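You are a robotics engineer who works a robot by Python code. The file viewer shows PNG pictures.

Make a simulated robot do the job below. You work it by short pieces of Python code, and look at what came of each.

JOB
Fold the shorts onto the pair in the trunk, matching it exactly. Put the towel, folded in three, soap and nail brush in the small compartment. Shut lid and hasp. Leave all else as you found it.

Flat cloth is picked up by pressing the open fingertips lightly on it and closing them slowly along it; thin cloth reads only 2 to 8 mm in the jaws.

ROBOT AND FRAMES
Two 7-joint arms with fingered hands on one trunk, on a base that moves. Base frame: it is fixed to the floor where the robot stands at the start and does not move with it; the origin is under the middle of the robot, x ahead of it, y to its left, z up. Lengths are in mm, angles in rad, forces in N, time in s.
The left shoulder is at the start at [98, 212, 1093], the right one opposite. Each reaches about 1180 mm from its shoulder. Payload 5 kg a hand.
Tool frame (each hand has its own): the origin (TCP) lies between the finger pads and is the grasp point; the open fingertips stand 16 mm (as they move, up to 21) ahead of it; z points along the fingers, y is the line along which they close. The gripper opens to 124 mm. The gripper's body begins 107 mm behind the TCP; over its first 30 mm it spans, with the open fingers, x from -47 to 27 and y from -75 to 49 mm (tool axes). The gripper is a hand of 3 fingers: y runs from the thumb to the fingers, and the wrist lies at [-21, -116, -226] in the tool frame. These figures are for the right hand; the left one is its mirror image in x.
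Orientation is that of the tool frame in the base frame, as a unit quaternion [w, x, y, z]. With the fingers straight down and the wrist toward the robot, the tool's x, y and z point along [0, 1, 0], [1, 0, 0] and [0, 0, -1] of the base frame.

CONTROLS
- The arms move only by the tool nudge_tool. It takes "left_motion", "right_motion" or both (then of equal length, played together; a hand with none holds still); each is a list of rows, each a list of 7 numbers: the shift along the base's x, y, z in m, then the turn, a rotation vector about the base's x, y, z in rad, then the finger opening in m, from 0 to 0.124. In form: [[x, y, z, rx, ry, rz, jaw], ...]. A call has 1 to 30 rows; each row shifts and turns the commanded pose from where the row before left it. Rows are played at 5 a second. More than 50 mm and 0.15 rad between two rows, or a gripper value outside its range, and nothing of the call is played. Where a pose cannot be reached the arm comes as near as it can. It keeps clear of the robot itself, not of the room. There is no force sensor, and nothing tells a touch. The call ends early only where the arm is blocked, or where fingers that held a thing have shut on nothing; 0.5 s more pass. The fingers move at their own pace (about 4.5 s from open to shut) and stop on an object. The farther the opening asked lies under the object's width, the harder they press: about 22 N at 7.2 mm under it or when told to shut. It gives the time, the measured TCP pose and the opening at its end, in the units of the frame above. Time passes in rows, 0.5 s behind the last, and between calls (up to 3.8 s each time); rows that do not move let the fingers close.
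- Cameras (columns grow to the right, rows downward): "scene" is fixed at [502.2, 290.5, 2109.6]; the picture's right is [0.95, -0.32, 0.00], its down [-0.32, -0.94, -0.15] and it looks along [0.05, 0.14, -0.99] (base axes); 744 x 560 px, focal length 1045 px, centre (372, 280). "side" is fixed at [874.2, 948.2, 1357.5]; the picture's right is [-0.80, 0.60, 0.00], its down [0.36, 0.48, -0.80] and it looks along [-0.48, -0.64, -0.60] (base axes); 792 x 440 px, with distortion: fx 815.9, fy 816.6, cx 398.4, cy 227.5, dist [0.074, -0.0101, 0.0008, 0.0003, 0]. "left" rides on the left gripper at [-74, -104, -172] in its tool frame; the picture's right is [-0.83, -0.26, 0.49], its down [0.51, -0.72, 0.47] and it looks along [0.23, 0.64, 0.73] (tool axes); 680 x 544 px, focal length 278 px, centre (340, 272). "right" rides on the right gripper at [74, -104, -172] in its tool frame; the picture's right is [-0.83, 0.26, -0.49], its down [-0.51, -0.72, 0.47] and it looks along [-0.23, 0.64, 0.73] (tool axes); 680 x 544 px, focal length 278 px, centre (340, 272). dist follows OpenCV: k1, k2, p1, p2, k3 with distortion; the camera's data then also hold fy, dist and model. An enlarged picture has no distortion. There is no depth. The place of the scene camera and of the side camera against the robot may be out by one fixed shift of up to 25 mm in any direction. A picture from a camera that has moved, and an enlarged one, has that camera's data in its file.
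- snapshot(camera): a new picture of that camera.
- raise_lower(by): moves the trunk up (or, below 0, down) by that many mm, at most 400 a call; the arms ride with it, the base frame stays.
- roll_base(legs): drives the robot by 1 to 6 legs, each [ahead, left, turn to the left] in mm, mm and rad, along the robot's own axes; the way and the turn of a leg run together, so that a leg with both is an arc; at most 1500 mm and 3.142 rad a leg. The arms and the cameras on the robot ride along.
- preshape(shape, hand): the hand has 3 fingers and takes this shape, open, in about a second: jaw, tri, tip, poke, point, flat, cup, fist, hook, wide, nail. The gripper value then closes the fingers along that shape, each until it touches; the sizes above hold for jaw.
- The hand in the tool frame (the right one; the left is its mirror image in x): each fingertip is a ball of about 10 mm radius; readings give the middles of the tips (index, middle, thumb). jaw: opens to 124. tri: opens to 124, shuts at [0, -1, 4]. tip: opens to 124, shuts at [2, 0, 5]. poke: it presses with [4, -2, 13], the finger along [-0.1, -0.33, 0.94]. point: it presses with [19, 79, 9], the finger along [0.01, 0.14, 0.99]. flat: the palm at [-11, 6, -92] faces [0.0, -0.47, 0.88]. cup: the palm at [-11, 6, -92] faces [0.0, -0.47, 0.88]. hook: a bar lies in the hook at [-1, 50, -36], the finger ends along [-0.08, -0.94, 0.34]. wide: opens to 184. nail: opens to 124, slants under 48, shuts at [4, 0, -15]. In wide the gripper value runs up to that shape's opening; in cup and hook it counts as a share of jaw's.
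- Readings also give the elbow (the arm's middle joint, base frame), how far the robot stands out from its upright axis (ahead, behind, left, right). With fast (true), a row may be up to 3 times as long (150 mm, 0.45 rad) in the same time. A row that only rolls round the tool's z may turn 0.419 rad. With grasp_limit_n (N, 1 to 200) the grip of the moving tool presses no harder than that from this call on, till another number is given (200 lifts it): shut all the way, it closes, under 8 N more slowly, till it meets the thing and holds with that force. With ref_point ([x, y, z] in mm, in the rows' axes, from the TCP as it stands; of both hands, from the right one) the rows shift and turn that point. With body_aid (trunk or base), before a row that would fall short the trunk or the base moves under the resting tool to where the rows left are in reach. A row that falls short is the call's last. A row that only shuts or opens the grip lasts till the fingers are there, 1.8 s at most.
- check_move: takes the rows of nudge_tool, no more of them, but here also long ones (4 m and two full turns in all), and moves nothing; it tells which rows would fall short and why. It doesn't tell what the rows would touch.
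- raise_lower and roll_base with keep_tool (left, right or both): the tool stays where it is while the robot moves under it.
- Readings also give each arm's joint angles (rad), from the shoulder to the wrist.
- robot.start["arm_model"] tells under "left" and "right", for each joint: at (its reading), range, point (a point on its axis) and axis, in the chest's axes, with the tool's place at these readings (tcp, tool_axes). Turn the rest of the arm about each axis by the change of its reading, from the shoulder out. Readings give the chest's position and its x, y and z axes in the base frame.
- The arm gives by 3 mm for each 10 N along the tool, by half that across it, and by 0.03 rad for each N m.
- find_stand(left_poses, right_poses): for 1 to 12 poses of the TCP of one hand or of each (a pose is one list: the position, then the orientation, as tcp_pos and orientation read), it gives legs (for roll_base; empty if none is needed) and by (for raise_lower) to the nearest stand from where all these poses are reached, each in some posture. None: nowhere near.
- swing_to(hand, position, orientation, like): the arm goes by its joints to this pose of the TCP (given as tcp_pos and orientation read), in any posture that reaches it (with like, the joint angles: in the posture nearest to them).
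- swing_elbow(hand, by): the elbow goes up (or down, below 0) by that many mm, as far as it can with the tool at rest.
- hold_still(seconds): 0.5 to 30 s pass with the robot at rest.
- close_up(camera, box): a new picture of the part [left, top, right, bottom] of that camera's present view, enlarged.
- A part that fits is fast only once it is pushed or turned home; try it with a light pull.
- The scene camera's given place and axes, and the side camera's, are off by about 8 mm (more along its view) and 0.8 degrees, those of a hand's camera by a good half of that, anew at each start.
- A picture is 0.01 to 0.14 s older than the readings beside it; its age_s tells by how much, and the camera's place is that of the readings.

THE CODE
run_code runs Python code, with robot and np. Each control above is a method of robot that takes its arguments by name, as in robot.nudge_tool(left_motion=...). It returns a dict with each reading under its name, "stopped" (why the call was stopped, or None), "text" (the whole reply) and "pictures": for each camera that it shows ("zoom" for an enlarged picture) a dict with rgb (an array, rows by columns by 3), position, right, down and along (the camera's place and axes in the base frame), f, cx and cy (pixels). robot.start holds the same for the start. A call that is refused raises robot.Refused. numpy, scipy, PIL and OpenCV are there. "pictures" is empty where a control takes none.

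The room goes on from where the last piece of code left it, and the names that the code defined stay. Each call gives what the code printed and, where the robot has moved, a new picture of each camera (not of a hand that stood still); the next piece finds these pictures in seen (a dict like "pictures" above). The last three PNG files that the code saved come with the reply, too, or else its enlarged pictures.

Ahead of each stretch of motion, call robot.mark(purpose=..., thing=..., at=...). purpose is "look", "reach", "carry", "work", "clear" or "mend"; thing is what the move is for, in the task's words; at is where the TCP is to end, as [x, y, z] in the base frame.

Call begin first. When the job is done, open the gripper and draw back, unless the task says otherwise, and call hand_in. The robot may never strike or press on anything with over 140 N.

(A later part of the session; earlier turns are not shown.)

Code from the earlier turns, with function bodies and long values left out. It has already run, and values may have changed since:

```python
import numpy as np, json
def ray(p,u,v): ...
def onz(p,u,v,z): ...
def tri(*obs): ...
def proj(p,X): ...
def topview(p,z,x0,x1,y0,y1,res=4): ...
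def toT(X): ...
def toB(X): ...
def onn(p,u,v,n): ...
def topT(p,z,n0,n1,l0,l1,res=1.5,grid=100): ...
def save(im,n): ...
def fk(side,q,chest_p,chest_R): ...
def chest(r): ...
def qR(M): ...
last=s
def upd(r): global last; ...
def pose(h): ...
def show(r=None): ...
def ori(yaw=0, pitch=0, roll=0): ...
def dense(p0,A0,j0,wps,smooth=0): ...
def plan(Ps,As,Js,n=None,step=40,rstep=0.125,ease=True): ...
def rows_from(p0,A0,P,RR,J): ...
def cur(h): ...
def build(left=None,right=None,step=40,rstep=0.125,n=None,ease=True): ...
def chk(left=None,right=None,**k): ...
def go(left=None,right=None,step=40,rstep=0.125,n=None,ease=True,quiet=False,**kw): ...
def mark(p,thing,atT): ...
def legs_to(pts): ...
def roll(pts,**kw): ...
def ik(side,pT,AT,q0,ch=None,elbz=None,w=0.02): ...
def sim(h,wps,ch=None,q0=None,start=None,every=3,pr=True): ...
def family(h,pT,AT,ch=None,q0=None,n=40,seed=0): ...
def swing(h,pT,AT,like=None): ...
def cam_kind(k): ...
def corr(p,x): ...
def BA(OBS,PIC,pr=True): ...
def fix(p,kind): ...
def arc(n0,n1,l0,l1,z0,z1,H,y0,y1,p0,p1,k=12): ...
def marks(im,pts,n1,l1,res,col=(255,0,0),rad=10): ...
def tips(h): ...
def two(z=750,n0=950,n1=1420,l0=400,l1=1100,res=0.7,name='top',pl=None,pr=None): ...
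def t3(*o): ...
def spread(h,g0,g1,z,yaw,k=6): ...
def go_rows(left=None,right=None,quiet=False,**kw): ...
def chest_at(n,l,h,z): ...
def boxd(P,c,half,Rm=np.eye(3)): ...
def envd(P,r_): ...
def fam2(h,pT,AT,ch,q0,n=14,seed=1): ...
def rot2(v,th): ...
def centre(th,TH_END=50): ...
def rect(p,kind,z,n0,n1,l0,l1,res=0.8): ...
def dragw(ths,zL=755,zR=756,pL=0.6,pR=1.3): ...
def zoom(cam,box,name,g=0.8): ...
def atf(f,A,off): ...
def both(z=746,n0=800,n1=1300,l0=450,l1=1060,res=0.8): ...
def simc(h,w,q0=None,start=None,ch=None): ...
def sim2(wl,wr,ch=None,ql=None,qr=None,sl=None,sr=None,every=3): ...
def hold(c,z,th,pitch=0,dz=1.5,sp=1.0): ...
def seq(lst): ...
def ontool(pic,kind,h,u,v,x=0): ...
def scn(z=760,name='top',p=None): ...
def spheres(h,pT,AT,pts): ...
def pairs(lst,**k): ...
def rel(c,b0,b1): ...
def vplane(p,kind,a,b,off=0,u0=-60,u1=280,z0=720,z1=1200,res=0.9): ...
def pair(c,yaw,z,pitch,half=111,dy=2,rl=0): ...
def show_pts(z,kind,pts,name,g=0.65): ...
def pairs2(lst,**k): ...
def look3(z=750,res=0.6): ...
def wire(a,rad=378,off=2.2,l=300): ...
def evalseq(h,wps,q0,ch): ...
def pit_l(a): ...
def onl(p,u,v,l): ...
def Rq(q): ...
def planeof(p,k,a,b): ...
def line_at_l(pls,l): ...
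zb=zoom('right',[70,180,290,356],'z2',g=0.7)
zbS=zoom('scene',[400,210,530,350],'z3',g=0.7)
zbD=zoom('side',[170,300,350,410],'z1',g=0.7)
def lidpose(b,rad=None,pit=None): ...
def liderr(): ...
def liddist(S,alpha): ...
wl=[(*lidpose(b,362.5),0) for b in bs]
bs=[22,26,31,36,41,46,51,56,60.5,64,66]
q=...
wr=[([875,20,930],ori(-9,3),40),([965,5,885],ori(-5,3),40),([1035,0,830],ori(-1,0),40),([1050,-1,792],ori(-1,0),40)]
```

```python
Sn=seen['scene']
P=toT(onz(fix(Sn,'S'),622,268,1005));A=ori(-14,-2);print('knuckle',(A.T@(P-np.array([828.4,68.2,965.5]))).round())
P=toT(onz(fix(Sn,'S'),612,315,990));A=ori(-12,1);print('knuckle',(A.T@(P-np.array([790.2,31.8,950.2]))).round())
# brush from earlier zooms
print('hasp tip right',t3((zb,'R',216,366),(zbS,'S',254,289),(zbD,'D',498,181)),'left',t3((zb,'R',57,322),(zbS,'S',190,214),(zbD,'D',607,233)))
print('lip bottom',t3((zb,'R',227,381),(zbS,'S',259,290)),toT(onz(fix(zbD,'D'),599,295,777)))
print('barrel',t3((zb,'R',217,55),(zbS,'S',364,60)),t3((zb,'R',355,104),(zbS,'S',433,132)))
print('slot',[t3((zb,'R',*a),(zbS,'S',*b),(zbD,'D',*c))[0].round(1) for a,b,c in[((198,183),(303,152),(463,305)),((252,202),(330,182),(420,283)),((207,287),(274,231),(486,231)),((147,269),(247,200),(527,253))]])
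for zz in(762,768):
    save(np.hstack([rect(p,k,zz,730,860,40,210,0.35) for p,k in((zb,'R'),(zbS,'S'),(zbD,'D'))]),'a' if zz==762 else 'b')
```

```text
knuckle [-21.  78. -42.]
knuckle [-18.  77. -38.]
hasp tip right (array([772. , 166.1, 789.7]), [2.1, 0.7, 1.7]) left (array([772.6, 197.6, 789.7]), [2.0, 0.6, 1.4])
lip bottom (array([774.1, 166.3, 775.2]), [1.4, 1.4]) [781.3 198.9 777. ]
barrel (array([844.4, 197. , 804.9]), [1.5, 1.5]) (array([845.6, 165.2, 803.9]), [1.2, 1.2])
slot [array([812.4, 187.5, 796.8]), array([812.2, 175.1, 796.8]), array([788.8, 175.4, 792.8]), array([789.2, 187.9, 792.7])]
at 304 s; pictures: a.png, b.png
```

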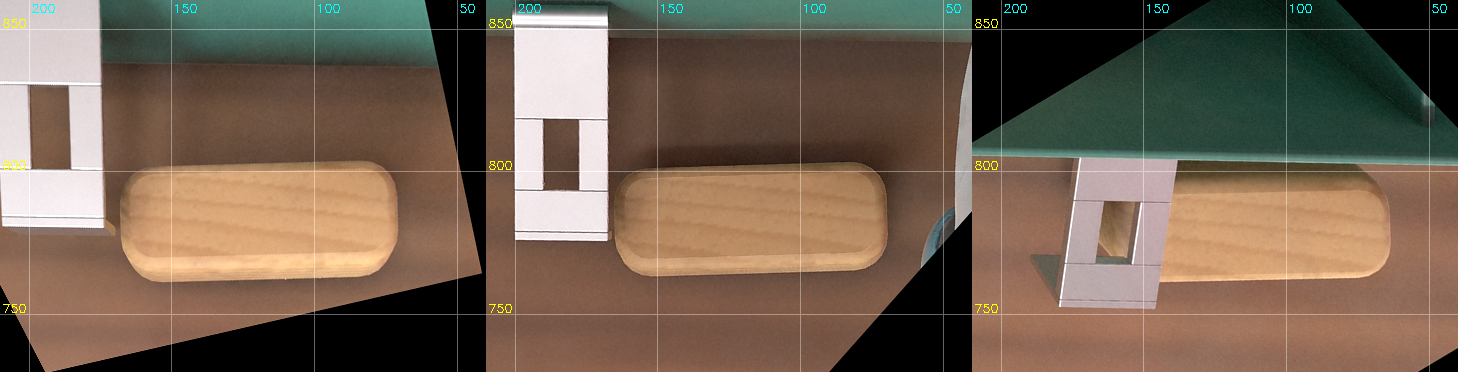

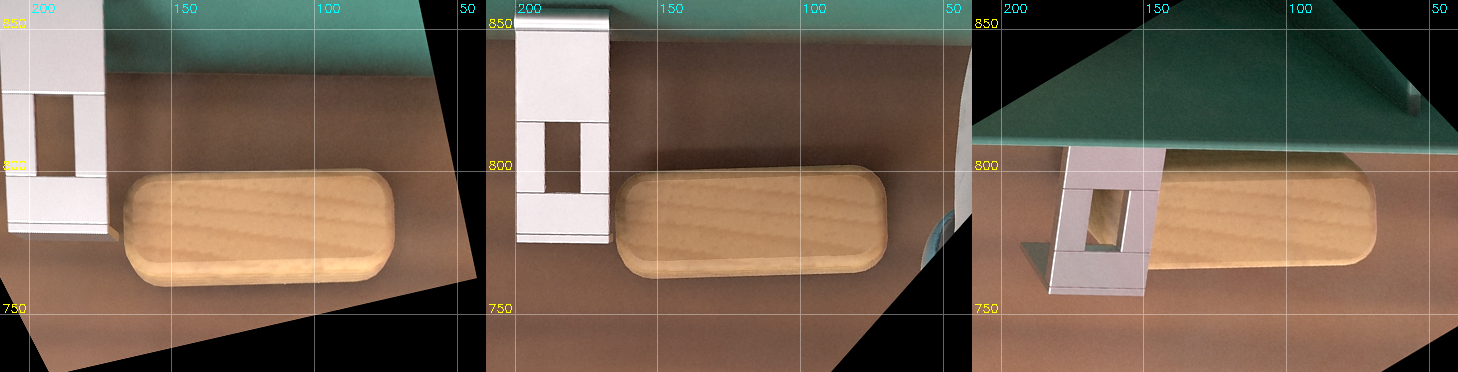

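```python
mark('clear','soap',[1040,0,830])
go_rows(right=[([1050,-1,772],None,40),([1050,-1,772],None,64),([1050,-1,773],None,72),([1050,-1,785],None,74),([1046,0,808],None,74)],quiet=True)
mark('reach','nail brush',[750,119,850])
wr=[([1020,5,845],ori(-1,1),80),([950,25,885],ori(0,3),90),([850,70,895],ori(1,3),100),([770,112,885],ori(1.5,3),108),([748,119,850],ori(1.5,3),110)]
sim2([(cur('left')[0],cur('left')[1])],wr,every=2)
go(right=wr,step=40)
zb2=zoom('right',[150,220,420,436],'z1',g=0.7);zbS2=zoom('scene',[380,190,560,370],'z2',g=0.7)
```

```text
0 err 0.0 0.0 arms 231 L {} [ 725.  670. 1028.] [0.89, 0.2, -0.79, 1.97, -0.38, -1.62, 0.88] R {'trunk': 11} [486.  60. 982.] [0.64, 0.35, -0.16, 1.37, 0.48, -1.15, -0.14]
2 err 0.0 0.0 arms 191 L {} [ 725.  670. 1028.] [0.89, 0.2, -0.79, 1.97, -0.38, -1.62, 0.88] R {} [434.  50. 965.] [0.52, 0.39, -0.12, 1.63, 0.49, -1.25, -0.08]
4 err 0.0 0.0 arms 172 L {} [ 725.  670. 1028.] [0.89, 0.2, -0.79, 1.97, -0.38, -1.62, 0.88] R {} [375.  48. 950.] [0.39, 0.42, -0.08, 1.85, 0.5, -1.31, -0.03]
6 err 0.0 0.0 arms 175 L {} [ 725.  670. 1028.] [0.89, 0.2, -0.79, 1.97, -0.38, -1.62, 0.88] R {} [313.  54. 939.] [0.25, 0.44, -0.04, 2.04, 0.49, -1.35, 0.01]
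8 err 0.0 0.0 arms 200 L {} [ 725.  670. 1028.] [0.89, 0.2, -0.79, 1.97, -0.38, -1.62, 0.88] R {} [247.  70. 933.] [0.09, 0.43, -0.02, 2.19, 0.46, -1.35, 0.04]
10 err 0.0 0.0 arms 238 L {} [ 725.  670. 1028.] [0.89, 0.2, -0.79, 1.97, -0.38, -1.62, 0.88] R {} [200.  88. 933.] [-0.03, 0.42, -0.02, 2.21, 0.43, -1.26, 0.02]
t 309.6 stopped None base [325. 476.] -0.227 chest [ 320.3  477.  1372. ] stands [770.0, 260.0, 360.0, 490.0]
  left [1043.3  297.1 1163.2] gap 0.0 y [0.82, -0.01, 0.57] z [0.57, -0.01, -0.82] elb [ 724.1  671.1 1027.7] q [0.88, 0.2, -0.79, 1.97, -0.38, -1.61, 0.88]
  right [746.8 118.4 848.6] gap 110.7 y [1.0, 0.03, 0.05] z [0.05, 0.0, -1.0] elb [197.9  86.  934.3] q [-0.03, 0.42, -0.02, 2.21, 0.43, -1.26, 0.03]
at 310 s; pictures: scene, right, side, z1.png, z2.png
```

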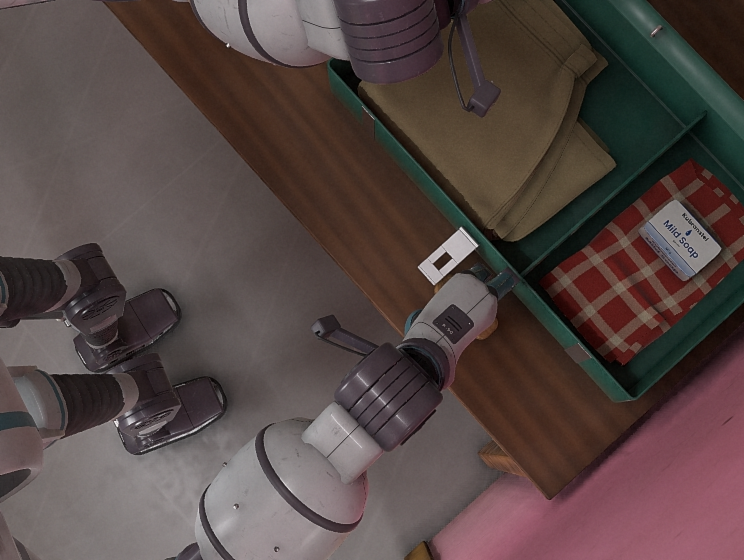

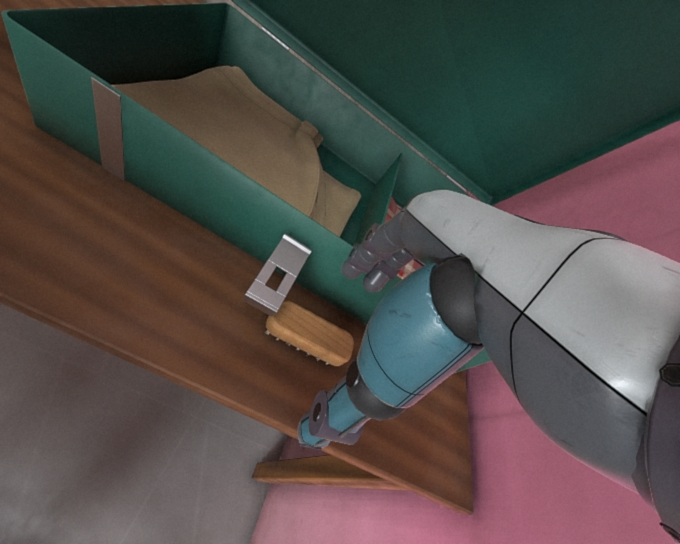

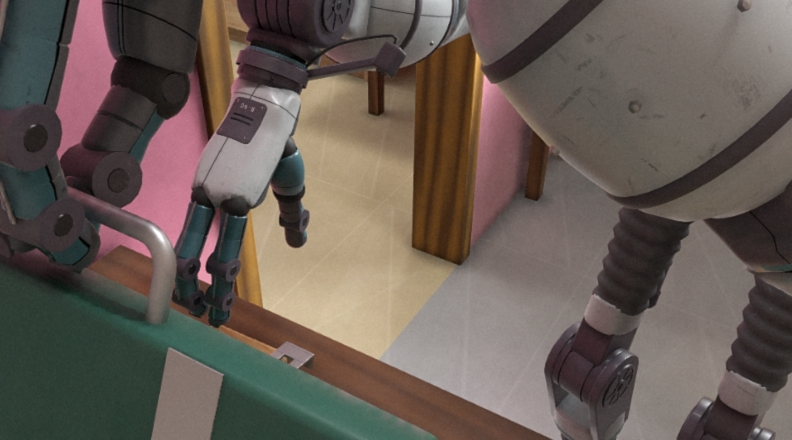

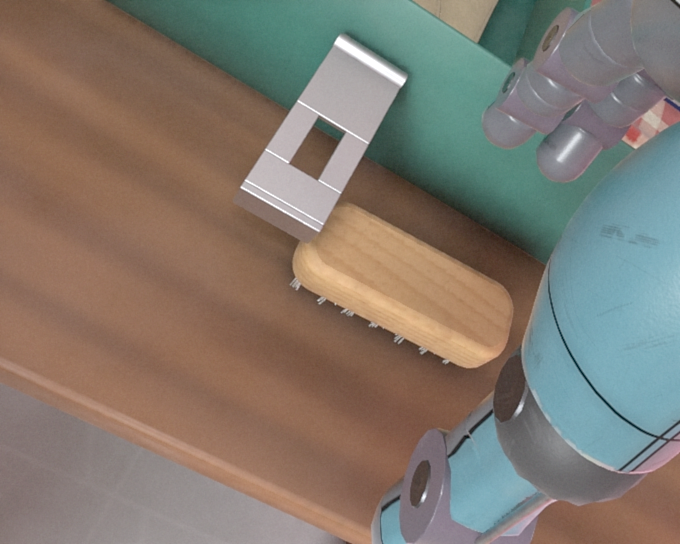

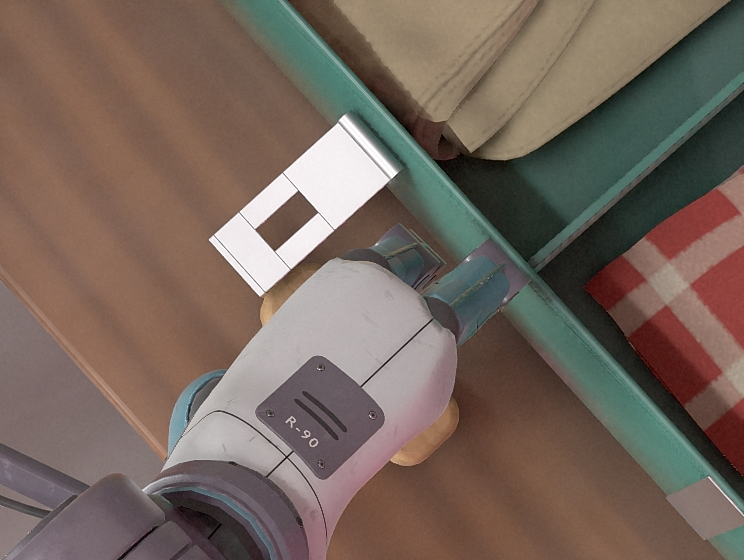

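```python
print('knuckle',toT(onz(fix(zbS2,'S'),510,259,890)).round(1),'rim',toT(onz(fix(zbS2,'S'),565,308,837)).round(1))
print('wall foot R',[toT(onz(fix(zb2,'R'),*uv,739)).round(1) for uv in[(200,57),(420,187),(520,247)]],'rim R',[toT(onz(fix(zb2,'R'),*uv,837)).round(1) for uv in[(430,15),(490,52)]])
print('brush far R',[toT(onz(fix(zb2,'R'),*uv,768)).round(1) for uv in[(370,211),(490,277)]])
print('brush near low R',[toT(onz(fix(zb2,'R'),*uv,756)).round(1) for uv in[(310,288),(440,357)]],'bristle foot',toT(onz(fix(zb2,'R'),398,342,739)).round(1))
print('hasp',t3((zb2,'R',320,226),(zbS2,'S',262,297)),t3((zb2,'R',241,187),(zbS2,'S',208,239)),t3((zb2,'R',338,42),(zbS2,'S',346,119)),t3((zb2,'R',405,82),(zbS2,'S',396,174)))
print(tips('right'))
save(rect(zb2,'R',768,730,860,40,210,0.3),'a')
```

```text
knuckle [834.  104.4 890. ] rim [848.   77.1 837. ]
wall foot R [array([846.9, 246.1, 739. ]), array([847.4, 125.3, 739. ]), array([847.1,  63.6, 739. ])] rim R [array([845.6, 171.5, 837. ]), array([846.9, 143.5, 837. ])]
brush far R [array([800.2, 148. , 768. ]), array([801.6,  87.3, 768. ])]
brush near low R [array([763. , 154.5, 756. ]), array([763.3,  93.6, 756. ])] bristle foot [768.9 107.7 739. ]
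hasp (array([768.9, 164.5, 788.7]), [1.5, 1.5]) (array([768.1, 196.4, 787.7]), [0.5, 0.5]) (array([841.9, 195. , 800.9]), [0.9, 0.9]) (array([841.3, 163.7, 802.6]), [0.2, 0.2])
[array([811.5, 130. , 847.9]), array([811.3, 105. , 846.2]), array([681.7, 116.2, 841. ])]
at 310 s; pictures: a.png
```

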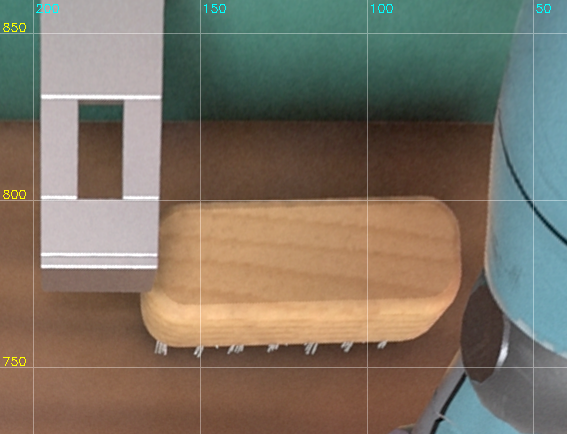

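```python
AB_=ori(1.5,2)
mark('reach','nail brush',[753,119,764])
go(right=[([752,119,825],AB_,107),([753,119,764],AB_,106)],step=24)
print(tips('right'))
if abs(pose('right')[0][2]-764)<2.5:
    gs=np.arange(101,30,-5.5)
    rows=[([np.interp(g,[35,56,80,106],[767,763,758,753]),119,764],AB_,g) for g in gs]+[([767,119,764],AB_,22),([767,119,764],AB_,22)]
    go_rows(right=rows,grasp_limit_n=12)
zb3=zoom('right',[230,230,450,406],'z1',g=0.7)
```

```text
t 311.1 stopped None base [325. 476.] -0.227 chest [ 320.4  477.  1372. ] stands [770.0, 260.0, 360.0, 470.0]
  left [1043.4  297.1 1163.2] gap 0.0 y [0.82, -0.01, 0.57] z [0.57, -0.01, -0.82] elb [ 724.1  671.1 1027.7] q [0.88, 0.2, -0.79, 1.98, -0.38, -1.61, 0.88]
  right [752.9 118.4 763.1] gap 105.3 y [1.0, 0.03, 0.04] z [0.04, -0.0, -1.0] elb [189.  103.7 928.9] q [-0.05, 0.39, -0.06, 2.05, 0.39, -1.09, -0.02]
[array([815.3, 128.7, 759.9]), array([816.6, 103.9, 760.7]), array([689.7, 116.7, 756.6])]
t 314.9 stopped None base [325. 476.] -0.227 chest [ 320.6  477.  1371.8] stands [770.0, 260.0, 360.0, 460.0]
  left [1043.4  297.1 1163.2] gap 0.0 y [0.82, -0.01, 0.57] z [0.57, -0.01, -0.82] elb [ 724.  671. 1027.] q [0.89, 0.2, -0.78, 1.98, -0.38, -1.61, 0.88]
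  right [767.  118.7 763.3] gap 30.1 y [1.0, 0.03, 0.04] z [0.04, -0.0, -1.0] elb [204.7 107.1 924.1] q [-0.02, 0.38, -0.07, 2.03, 0.38, -1.1, -0.03]
at 315 s; pictures: scene, right, side, z1.png
```

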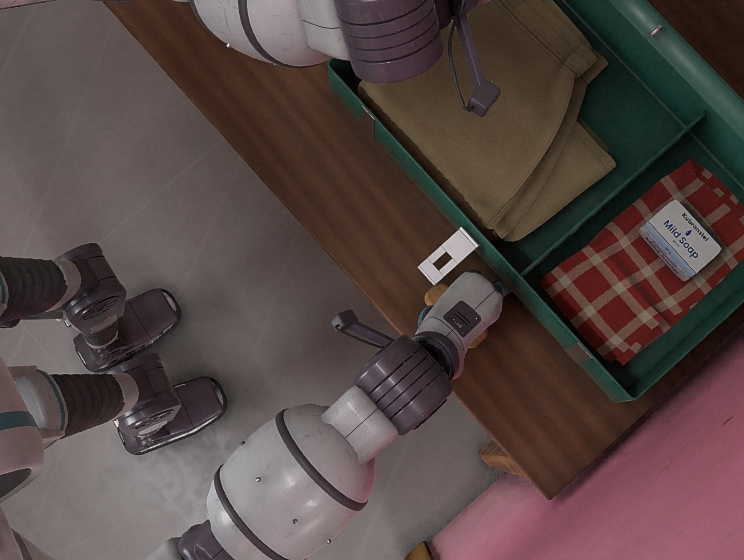

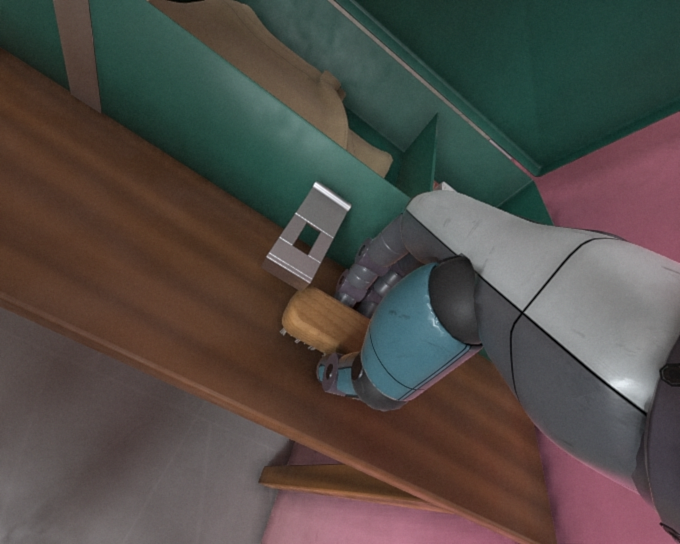

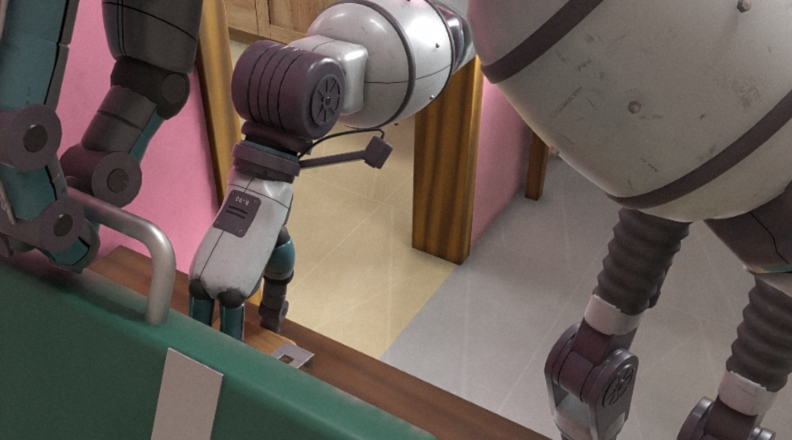

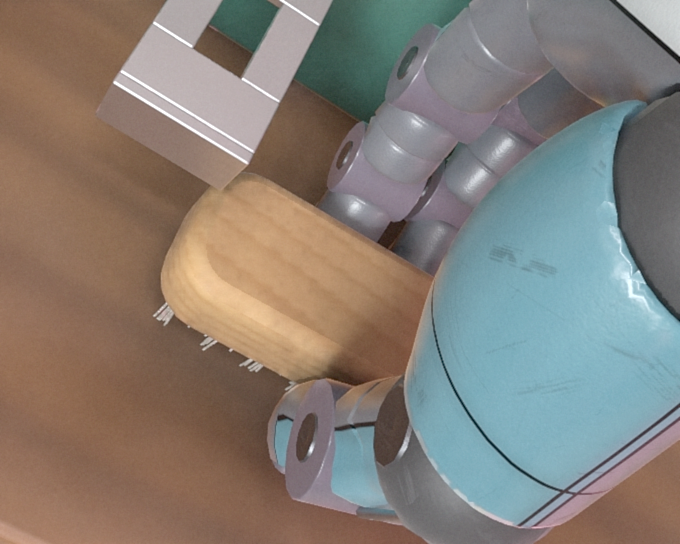

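```python
mark('carry','nail brush',[950,-1,775])
wr=[([762,106,770],AB_,22),([760,92,815],AB_,22),([772,70,885],ori(1,3),22),([850,30,905],ori(0,3),22),([935,3,885],ori(-1,2),22),([950,-1,835],ori(-1,2),22),([950,-1,790],ori(-1,2),22)]
sim2([(cur('left')[0],cur('left')[1])],wr,every=3)
go(right=wr,step=32,quiet=True)
if last['stopped'] is None: go_rows(right=[([950,-1,782],None,22),([950,-1,777],None,22),([950,-1,774],None,22)])
zb4=zoom('right',[230,230,450,406],'z1',g=0.6)
```

```text
0 err 0.0 0.0 arms 278 L {} [ 725.  670. 1027.] [0.89, 0.19, -0.79, 1.97, -0.38, -1.62, 0.87] R {'trunk': 28} [201.  96. 929.] [-0.02, 0.4, -0.05, 2.04, 0.42, -1.11, -0.03]
3 err 0.0 0.0 arms 228 L {} [ 725.  670. 1027.] [0.89, 0.19, -0.79, 1.97, -0.38, -1.62, 0.87] R {} [230.  51. 944.] [0.06, 0.48, 0.03, 2.17, 0.53, -1.3, 0.02]
6 err 0.0 0.0 arms 193 L {} [ 725.  670. 1027.] [0.89, 0.19, -0.79, 1.97, -0.38, -1.62, 0.87] R {} [331.  29. 953.] [0.3, 0.48, -0.02, 1.95, 0.55, -1.33, -0.01]
9 err 0.0 0.0 arms 218 L {} [ 725.  670. 1027.] [0.89, 0.19, -0.79, 1.97, -0.38, -1.62, 0.87] R {'trunk': 35} [397.  40. 958.] [0.45, 0.43, -0.09, 1.66, 0.52, -1.21, -0.09]
11 err 0.0 0.0 arms 255 L {} [ 725.  670. 1027.] [0.89, 0.19, -0.79, 1.97, -0.38, -1.62, 0.87] R {'trunk': -22} [393.  52. 951.] [0.43, 0.41, -0.1, 1.57, 0.51, -1.11, -0.13]
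t 319.0 stopped None base [325. 476.] -0.227 chest [ 320.5  477.  1371.7] stands [790.0, 260.0, 360.0, 470.0]
  left [1043.3  296.8 1163.4] gap 0.0 y [0.82, -0.01, 0.57] z [0.57, -0.01, -0.82] elb [ 724.1  671.  1026.8] q [0.89, 0.2, -0.78, 1.98, -0.38, -1.61, 0.88]
  right [950.4  -1.9 773.2] gap 30.1 y [1.0, -0.01, 0.04] z [0.04, 0.0, -1.0] elb [390.5  52.6 951.2] q [0.42, 0.41, -0.12, 1.53, 0.52, -1.06, -0.14]
at 319 s; pictures: scene, right, side, z1.png
```

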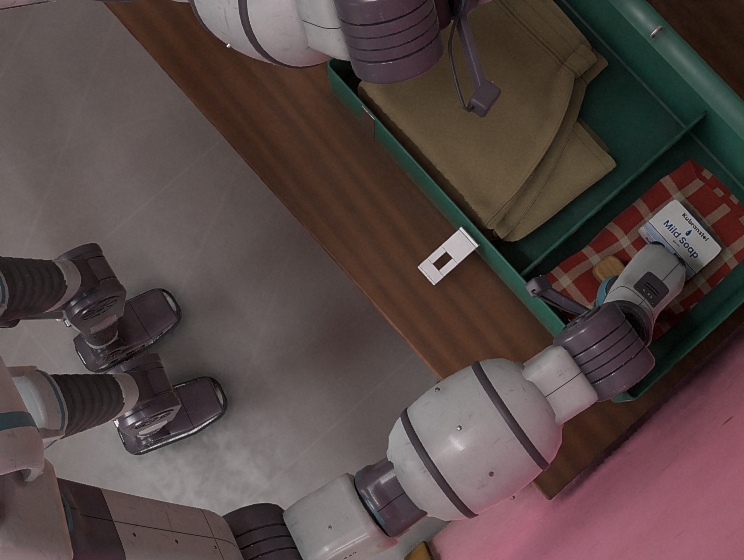

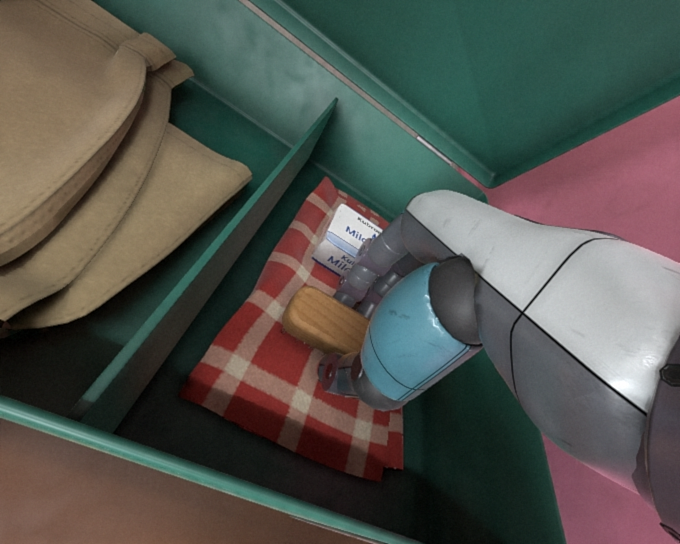

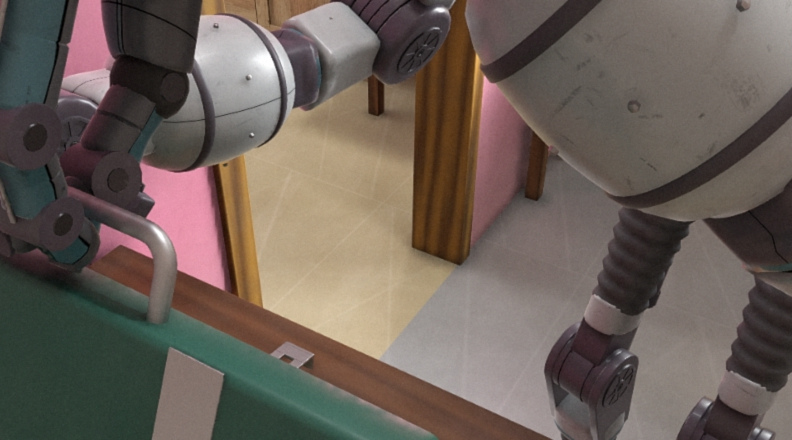

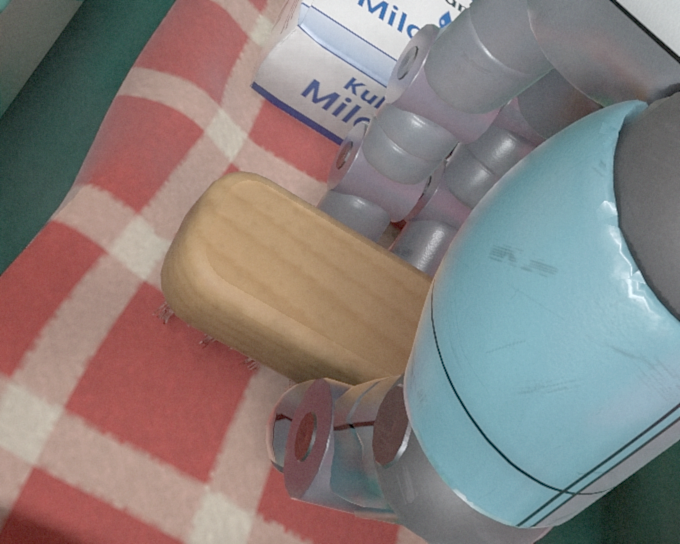

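```python
mark('clear','nail brush',[740,40,850])
go_rows(right=[([950,-1,772.5],None,22),([950,-1,772.5],None,40),([950,-1,773],None,48),([950,-1,786],None,50),([949,-1,812],None,52)],quiet=True)
wr=[([940,2,860],ori(-1,3),58),([905,8,893],ori(-1,8),64),([820,22,900],ori(-2,18),70),([760,36,880],ori(-3,30),74),([738,42,850],ori(-3,38),76)]
sim2([(cur('left')[0],cur('left')[1])],wr,every=2)
go(right=wr,step=40)
zc=zoom('scene',[320,0,744,410],'z1',g=0.7)
save(np.clip(255*(rect(zc,'S',765,830,1200,-130,480,0.55)/255.)**0.9,0,255).astype(np.uint8),'top')
```

```text
0 err 0.0 0.0 arms 229 L {} [ 725.  670. 1028.] [0.89, 0.19, -0.79, 1.97, -0.38, -1.62, 0.87] R {'trunk': 18} [391.  41. 957.] [0.43, 0.43, -0.1, 1.64, 0.52, -1.17, -0.09]
2 err 0.0 0.0 arms 207 L {} [ 725.  670. 1028.] [0.89, 0.19, -0.79, 1.97, -0.38, -1.62, 0.87] R {} [348.  33. 953.] [0.34, 0.47, -0.03, 1.85, 0.55, -1.2, -0.05]
4 err 0.0 0.0 arms 247 L {} [ 725.  670. 1028.] [0.89, 0.19, -0.79, 1.97, -0.38, -1.62, 0.87] R {} [248.  56. 939.] [0.1, 0.46, 0.1, 2.06, 0.56, -1.05, -0.06]
6 err 0.0 0.0 arms 292 L {} [ 725.  670. 1028.] [0.89, 0.19, -0.79, 1.97, -0.38, -1.62, 0.87] R {} [133. 105. 945.] [-0.18, 0.4, 0.19, 2.16, 0.6, -0.7, -0.16]
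8 err 0.0 0.0 arms 333 L {} [ 725.  670. 1028.] [0.89, 0.19, -0.79, 1.97, -0.38, -1.62, 0.87] R {} [ 70. 104. 975.] [-0.34, 0.44, 0.15, 2.1, 0.7, -0.3, -0.25]
t 324.0 stopped None base [325. 476.] -0.227 chest [ 320.3  477.3 1372.5] stands [770.0, 260.0, 360.0, 500.0]
  left [1043.9  297.1 1162.9] gap 0.0 y [0.82, -0.01, 0.57] z [0.57, -0.01, -0.82] elb [ 723.4  672.4 1028. ] q [0.88, 0.2, -0.79, 1.97, -0.38, -1.61, 0.88]
  right [737.7  41.3 849.9] gap 75.7 y [0.78, -0.04, 0.62] z [0.62, -0.03, -0.79] elb [ 70.  107.1 973.9] q [-0.34, 0.43, 0.15, 2.1, 0.72, -0.3, -0.28]
at 324 s; pictures: scene, right, side, z1.png, top.png
```

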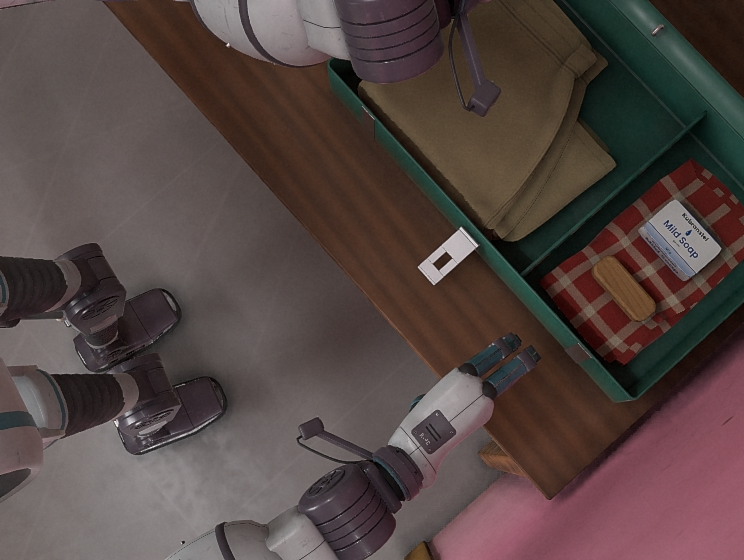

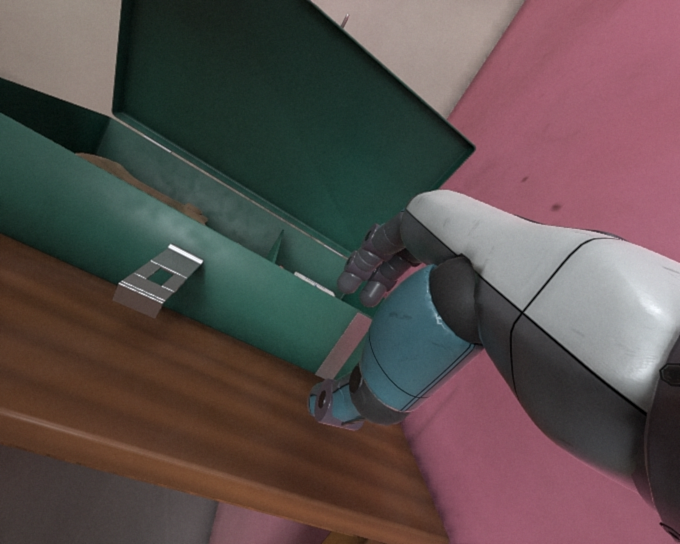

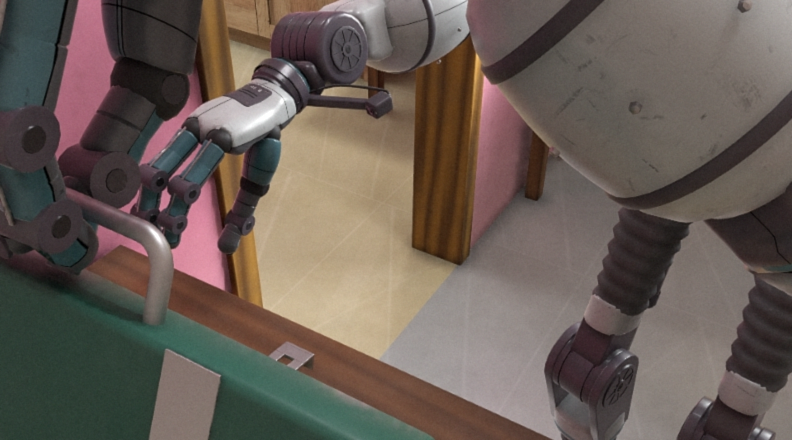

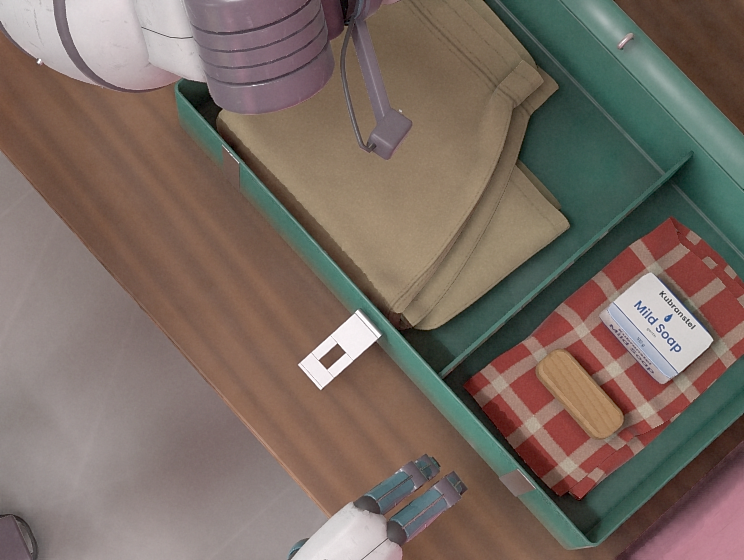

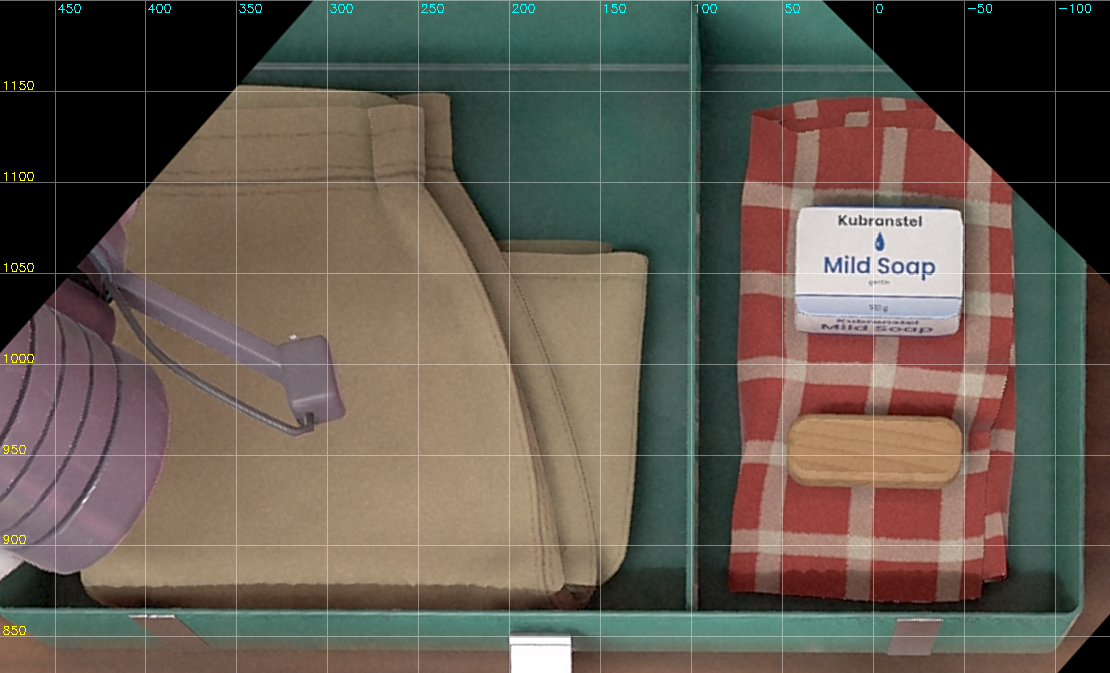

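```python
def radb(b): return np.interp(b,[0,8,20,45,66],[361.5,360.8,359.5,356.5,355.3])
bs=[64.5,61,56,51,46,41,36,31,26,21,16.5,12,8.5,5.5,3.5]
mark('work','lid',lidpose(0,361.5)[0])
go_rows(left=[(*lidpose(b,radb(b)),0) for b in bs]);liderr();print(last['left_fingertips'])
z_=zoom('left',[290,220,560,436],'z1',g=0.7)
z2_=zoom('right',[0,100,340,372],'z2',g=0.7)
```

```text
t 327.5 stopped None base [325. 476.] -0.227 chest [ 320.5  476.8 1371.8] stands [560.0, 260.0, 410.0, 500.0]
  left [827.  299.9 861.9] gap 0.0 y [0.72, -0.01, 0.69] z [0.69, -0.01, -0.72] elb [545.5 764.8 924.2] q [0.44, 0.32, -1.24, 1.92, -1.04, -1.52, 1.44]
  right [738.6  41.1 849.1] gap 75.8 y [0.79, -0.04, 0.62] z [0.62, -0.03, -0.79] elb [ 70.7 106.9 972.9] q [-0.34, 0.43, 0.15, 2.1, 0.72, -0.3, -0.28]
angle 3.7 cmd 3.5 rad 361.3 cmd 361.2 dl 0.7
[[-7.2, 1.1, 3.6], [14.9, -2.6, 2.7], [1.4, -10.3, 2.1]]
at 327 s; pictures: scene, left, side, z1.png, z2.png
```

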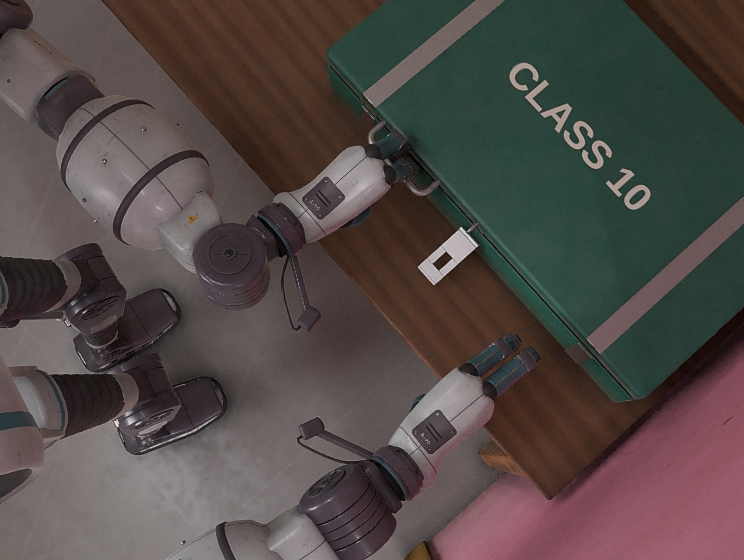

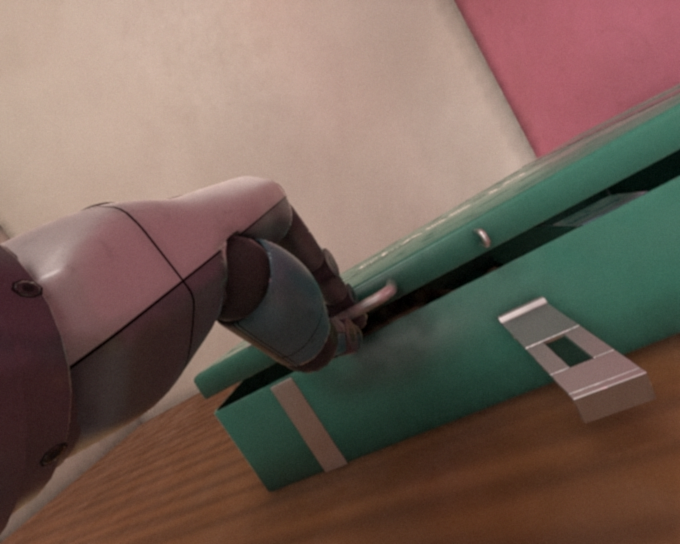

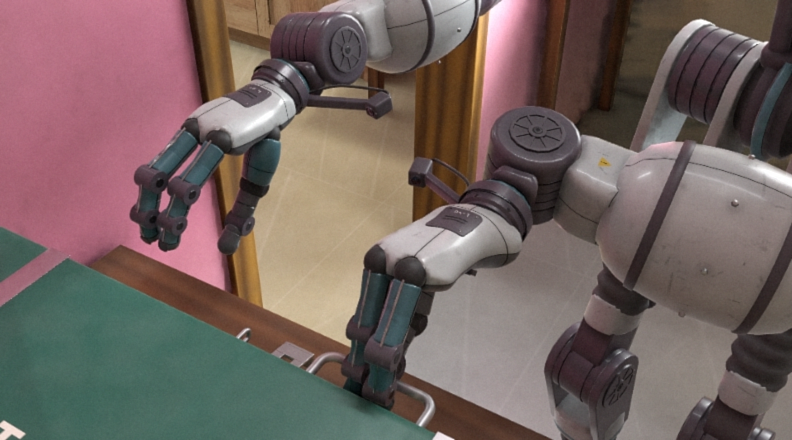

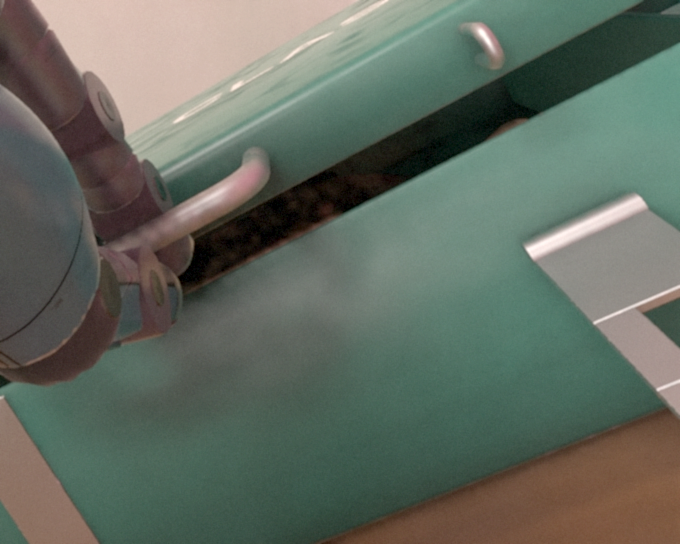

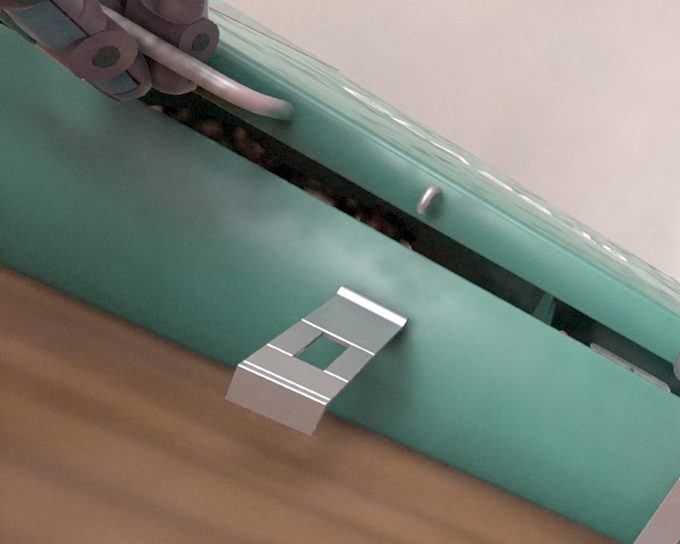

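```python
go_rows(left=[(*lidpose(b,361.8),0) for b in(2.3,1.3,0.6,0.1)]);liderr();print(last['left_fingertips'])
z_=zoom('left',[290,220,560,436],'z1',g=0.7)
z2_=zoom('right',[0,100,340,372],'z2',g=0.7)
```

```text
t 328.7 stopped None base [324. 476.] -0.227 chest [ 319.5  477.8 1372.1] stands [560.0, 260.0, 410.0, 500.0]
  left [825.5 300.3 843.6] gap 0.0 y [0.72, 0.0, 0.69] z [0.69, -0.01, -0.72] elb [538.8 764.7 922.2] q [0.42, 0.32, -1.24, 1.88, -1.06, -1.49, 1.48]
  right [737.6  41.7 849. ] gap 75.8 y [0.79, -0.04, 0.62] z [0.62, -0.03, -0.79] elb [ 69.9 107.  974.2] q [-0.34, 0.43, 0.15, 2.1, 0.72, -0.3, -0.28]
angle 0.8 cmd 0.1 rad 362.1 cmd 361.8 dl 1.1
[[-9.8, 3.0, 4.6], [15.0, -0.1, 2.5], [-0.1, -8.2, 2.2]]
at 329 s; pictures: scene, left, side, z1.png, z2.png
```

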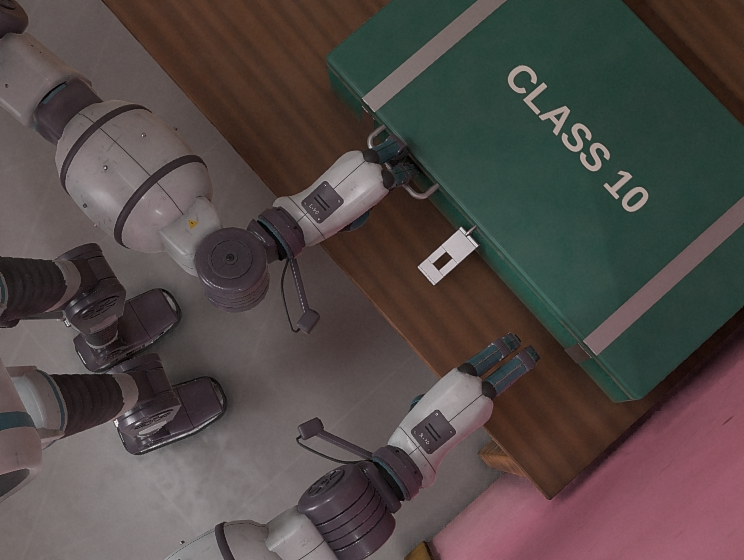

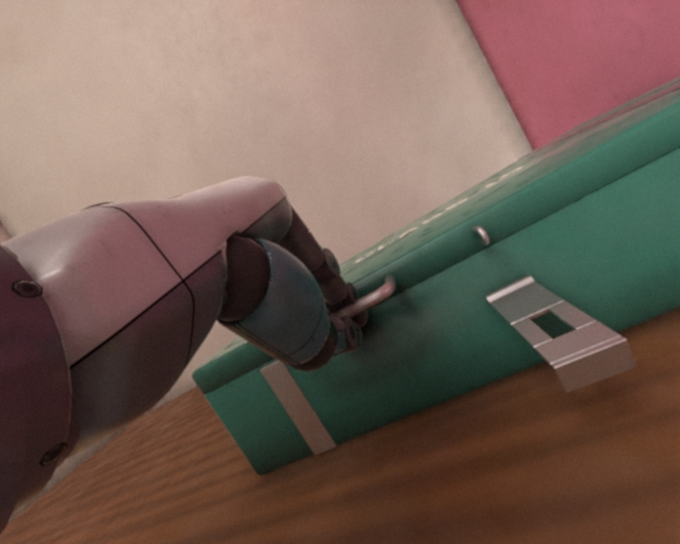

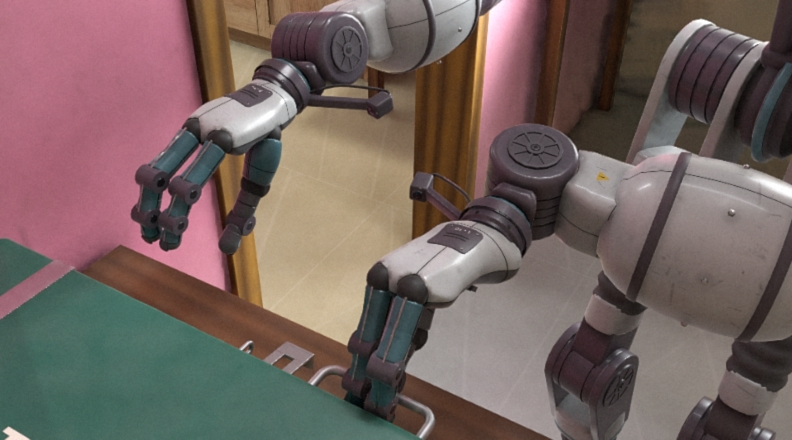

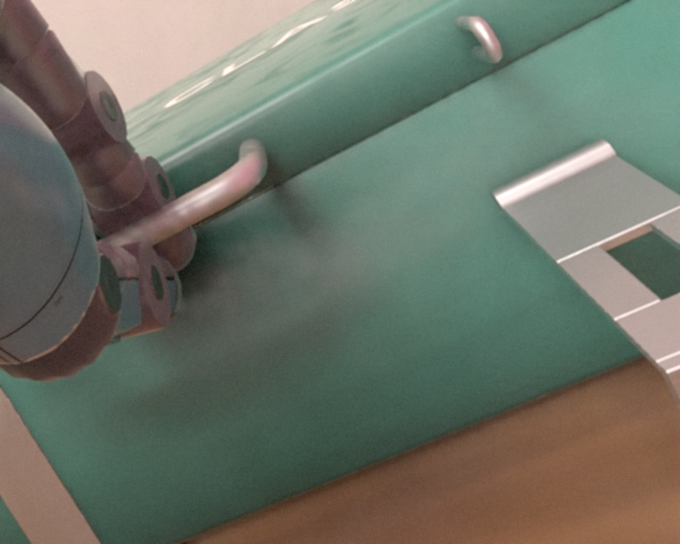

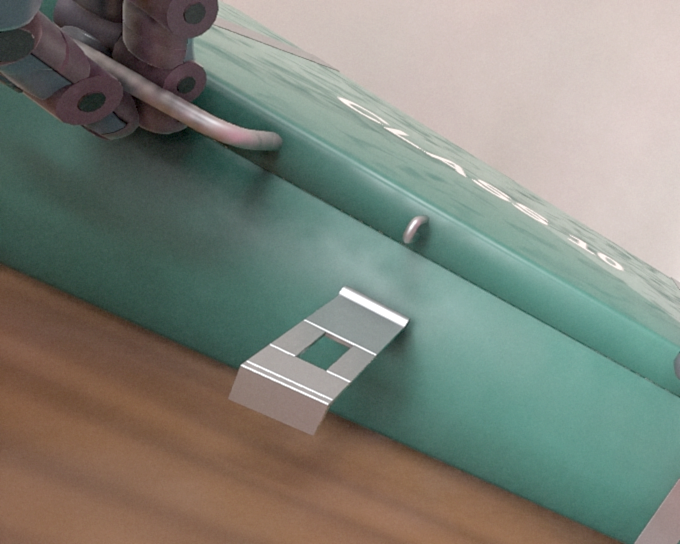

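```python
zH=zoom('right',[95,190,235,330],'z1',g=0.7);zHS=zoom('scene',[400,205,510,300],'z2',g=0.7);zHD=zoom('side',[210,315,350,400],'z3',g=0.7)
print(last['right_fingertips'])
```

```text
[[8.2, 46.9, 4.9], [-16.1, 47.0, 4.9], [-0.8, -49.3, 4.2]]
at 329 s; pictures: z1.png, z2.png, z3.png
```

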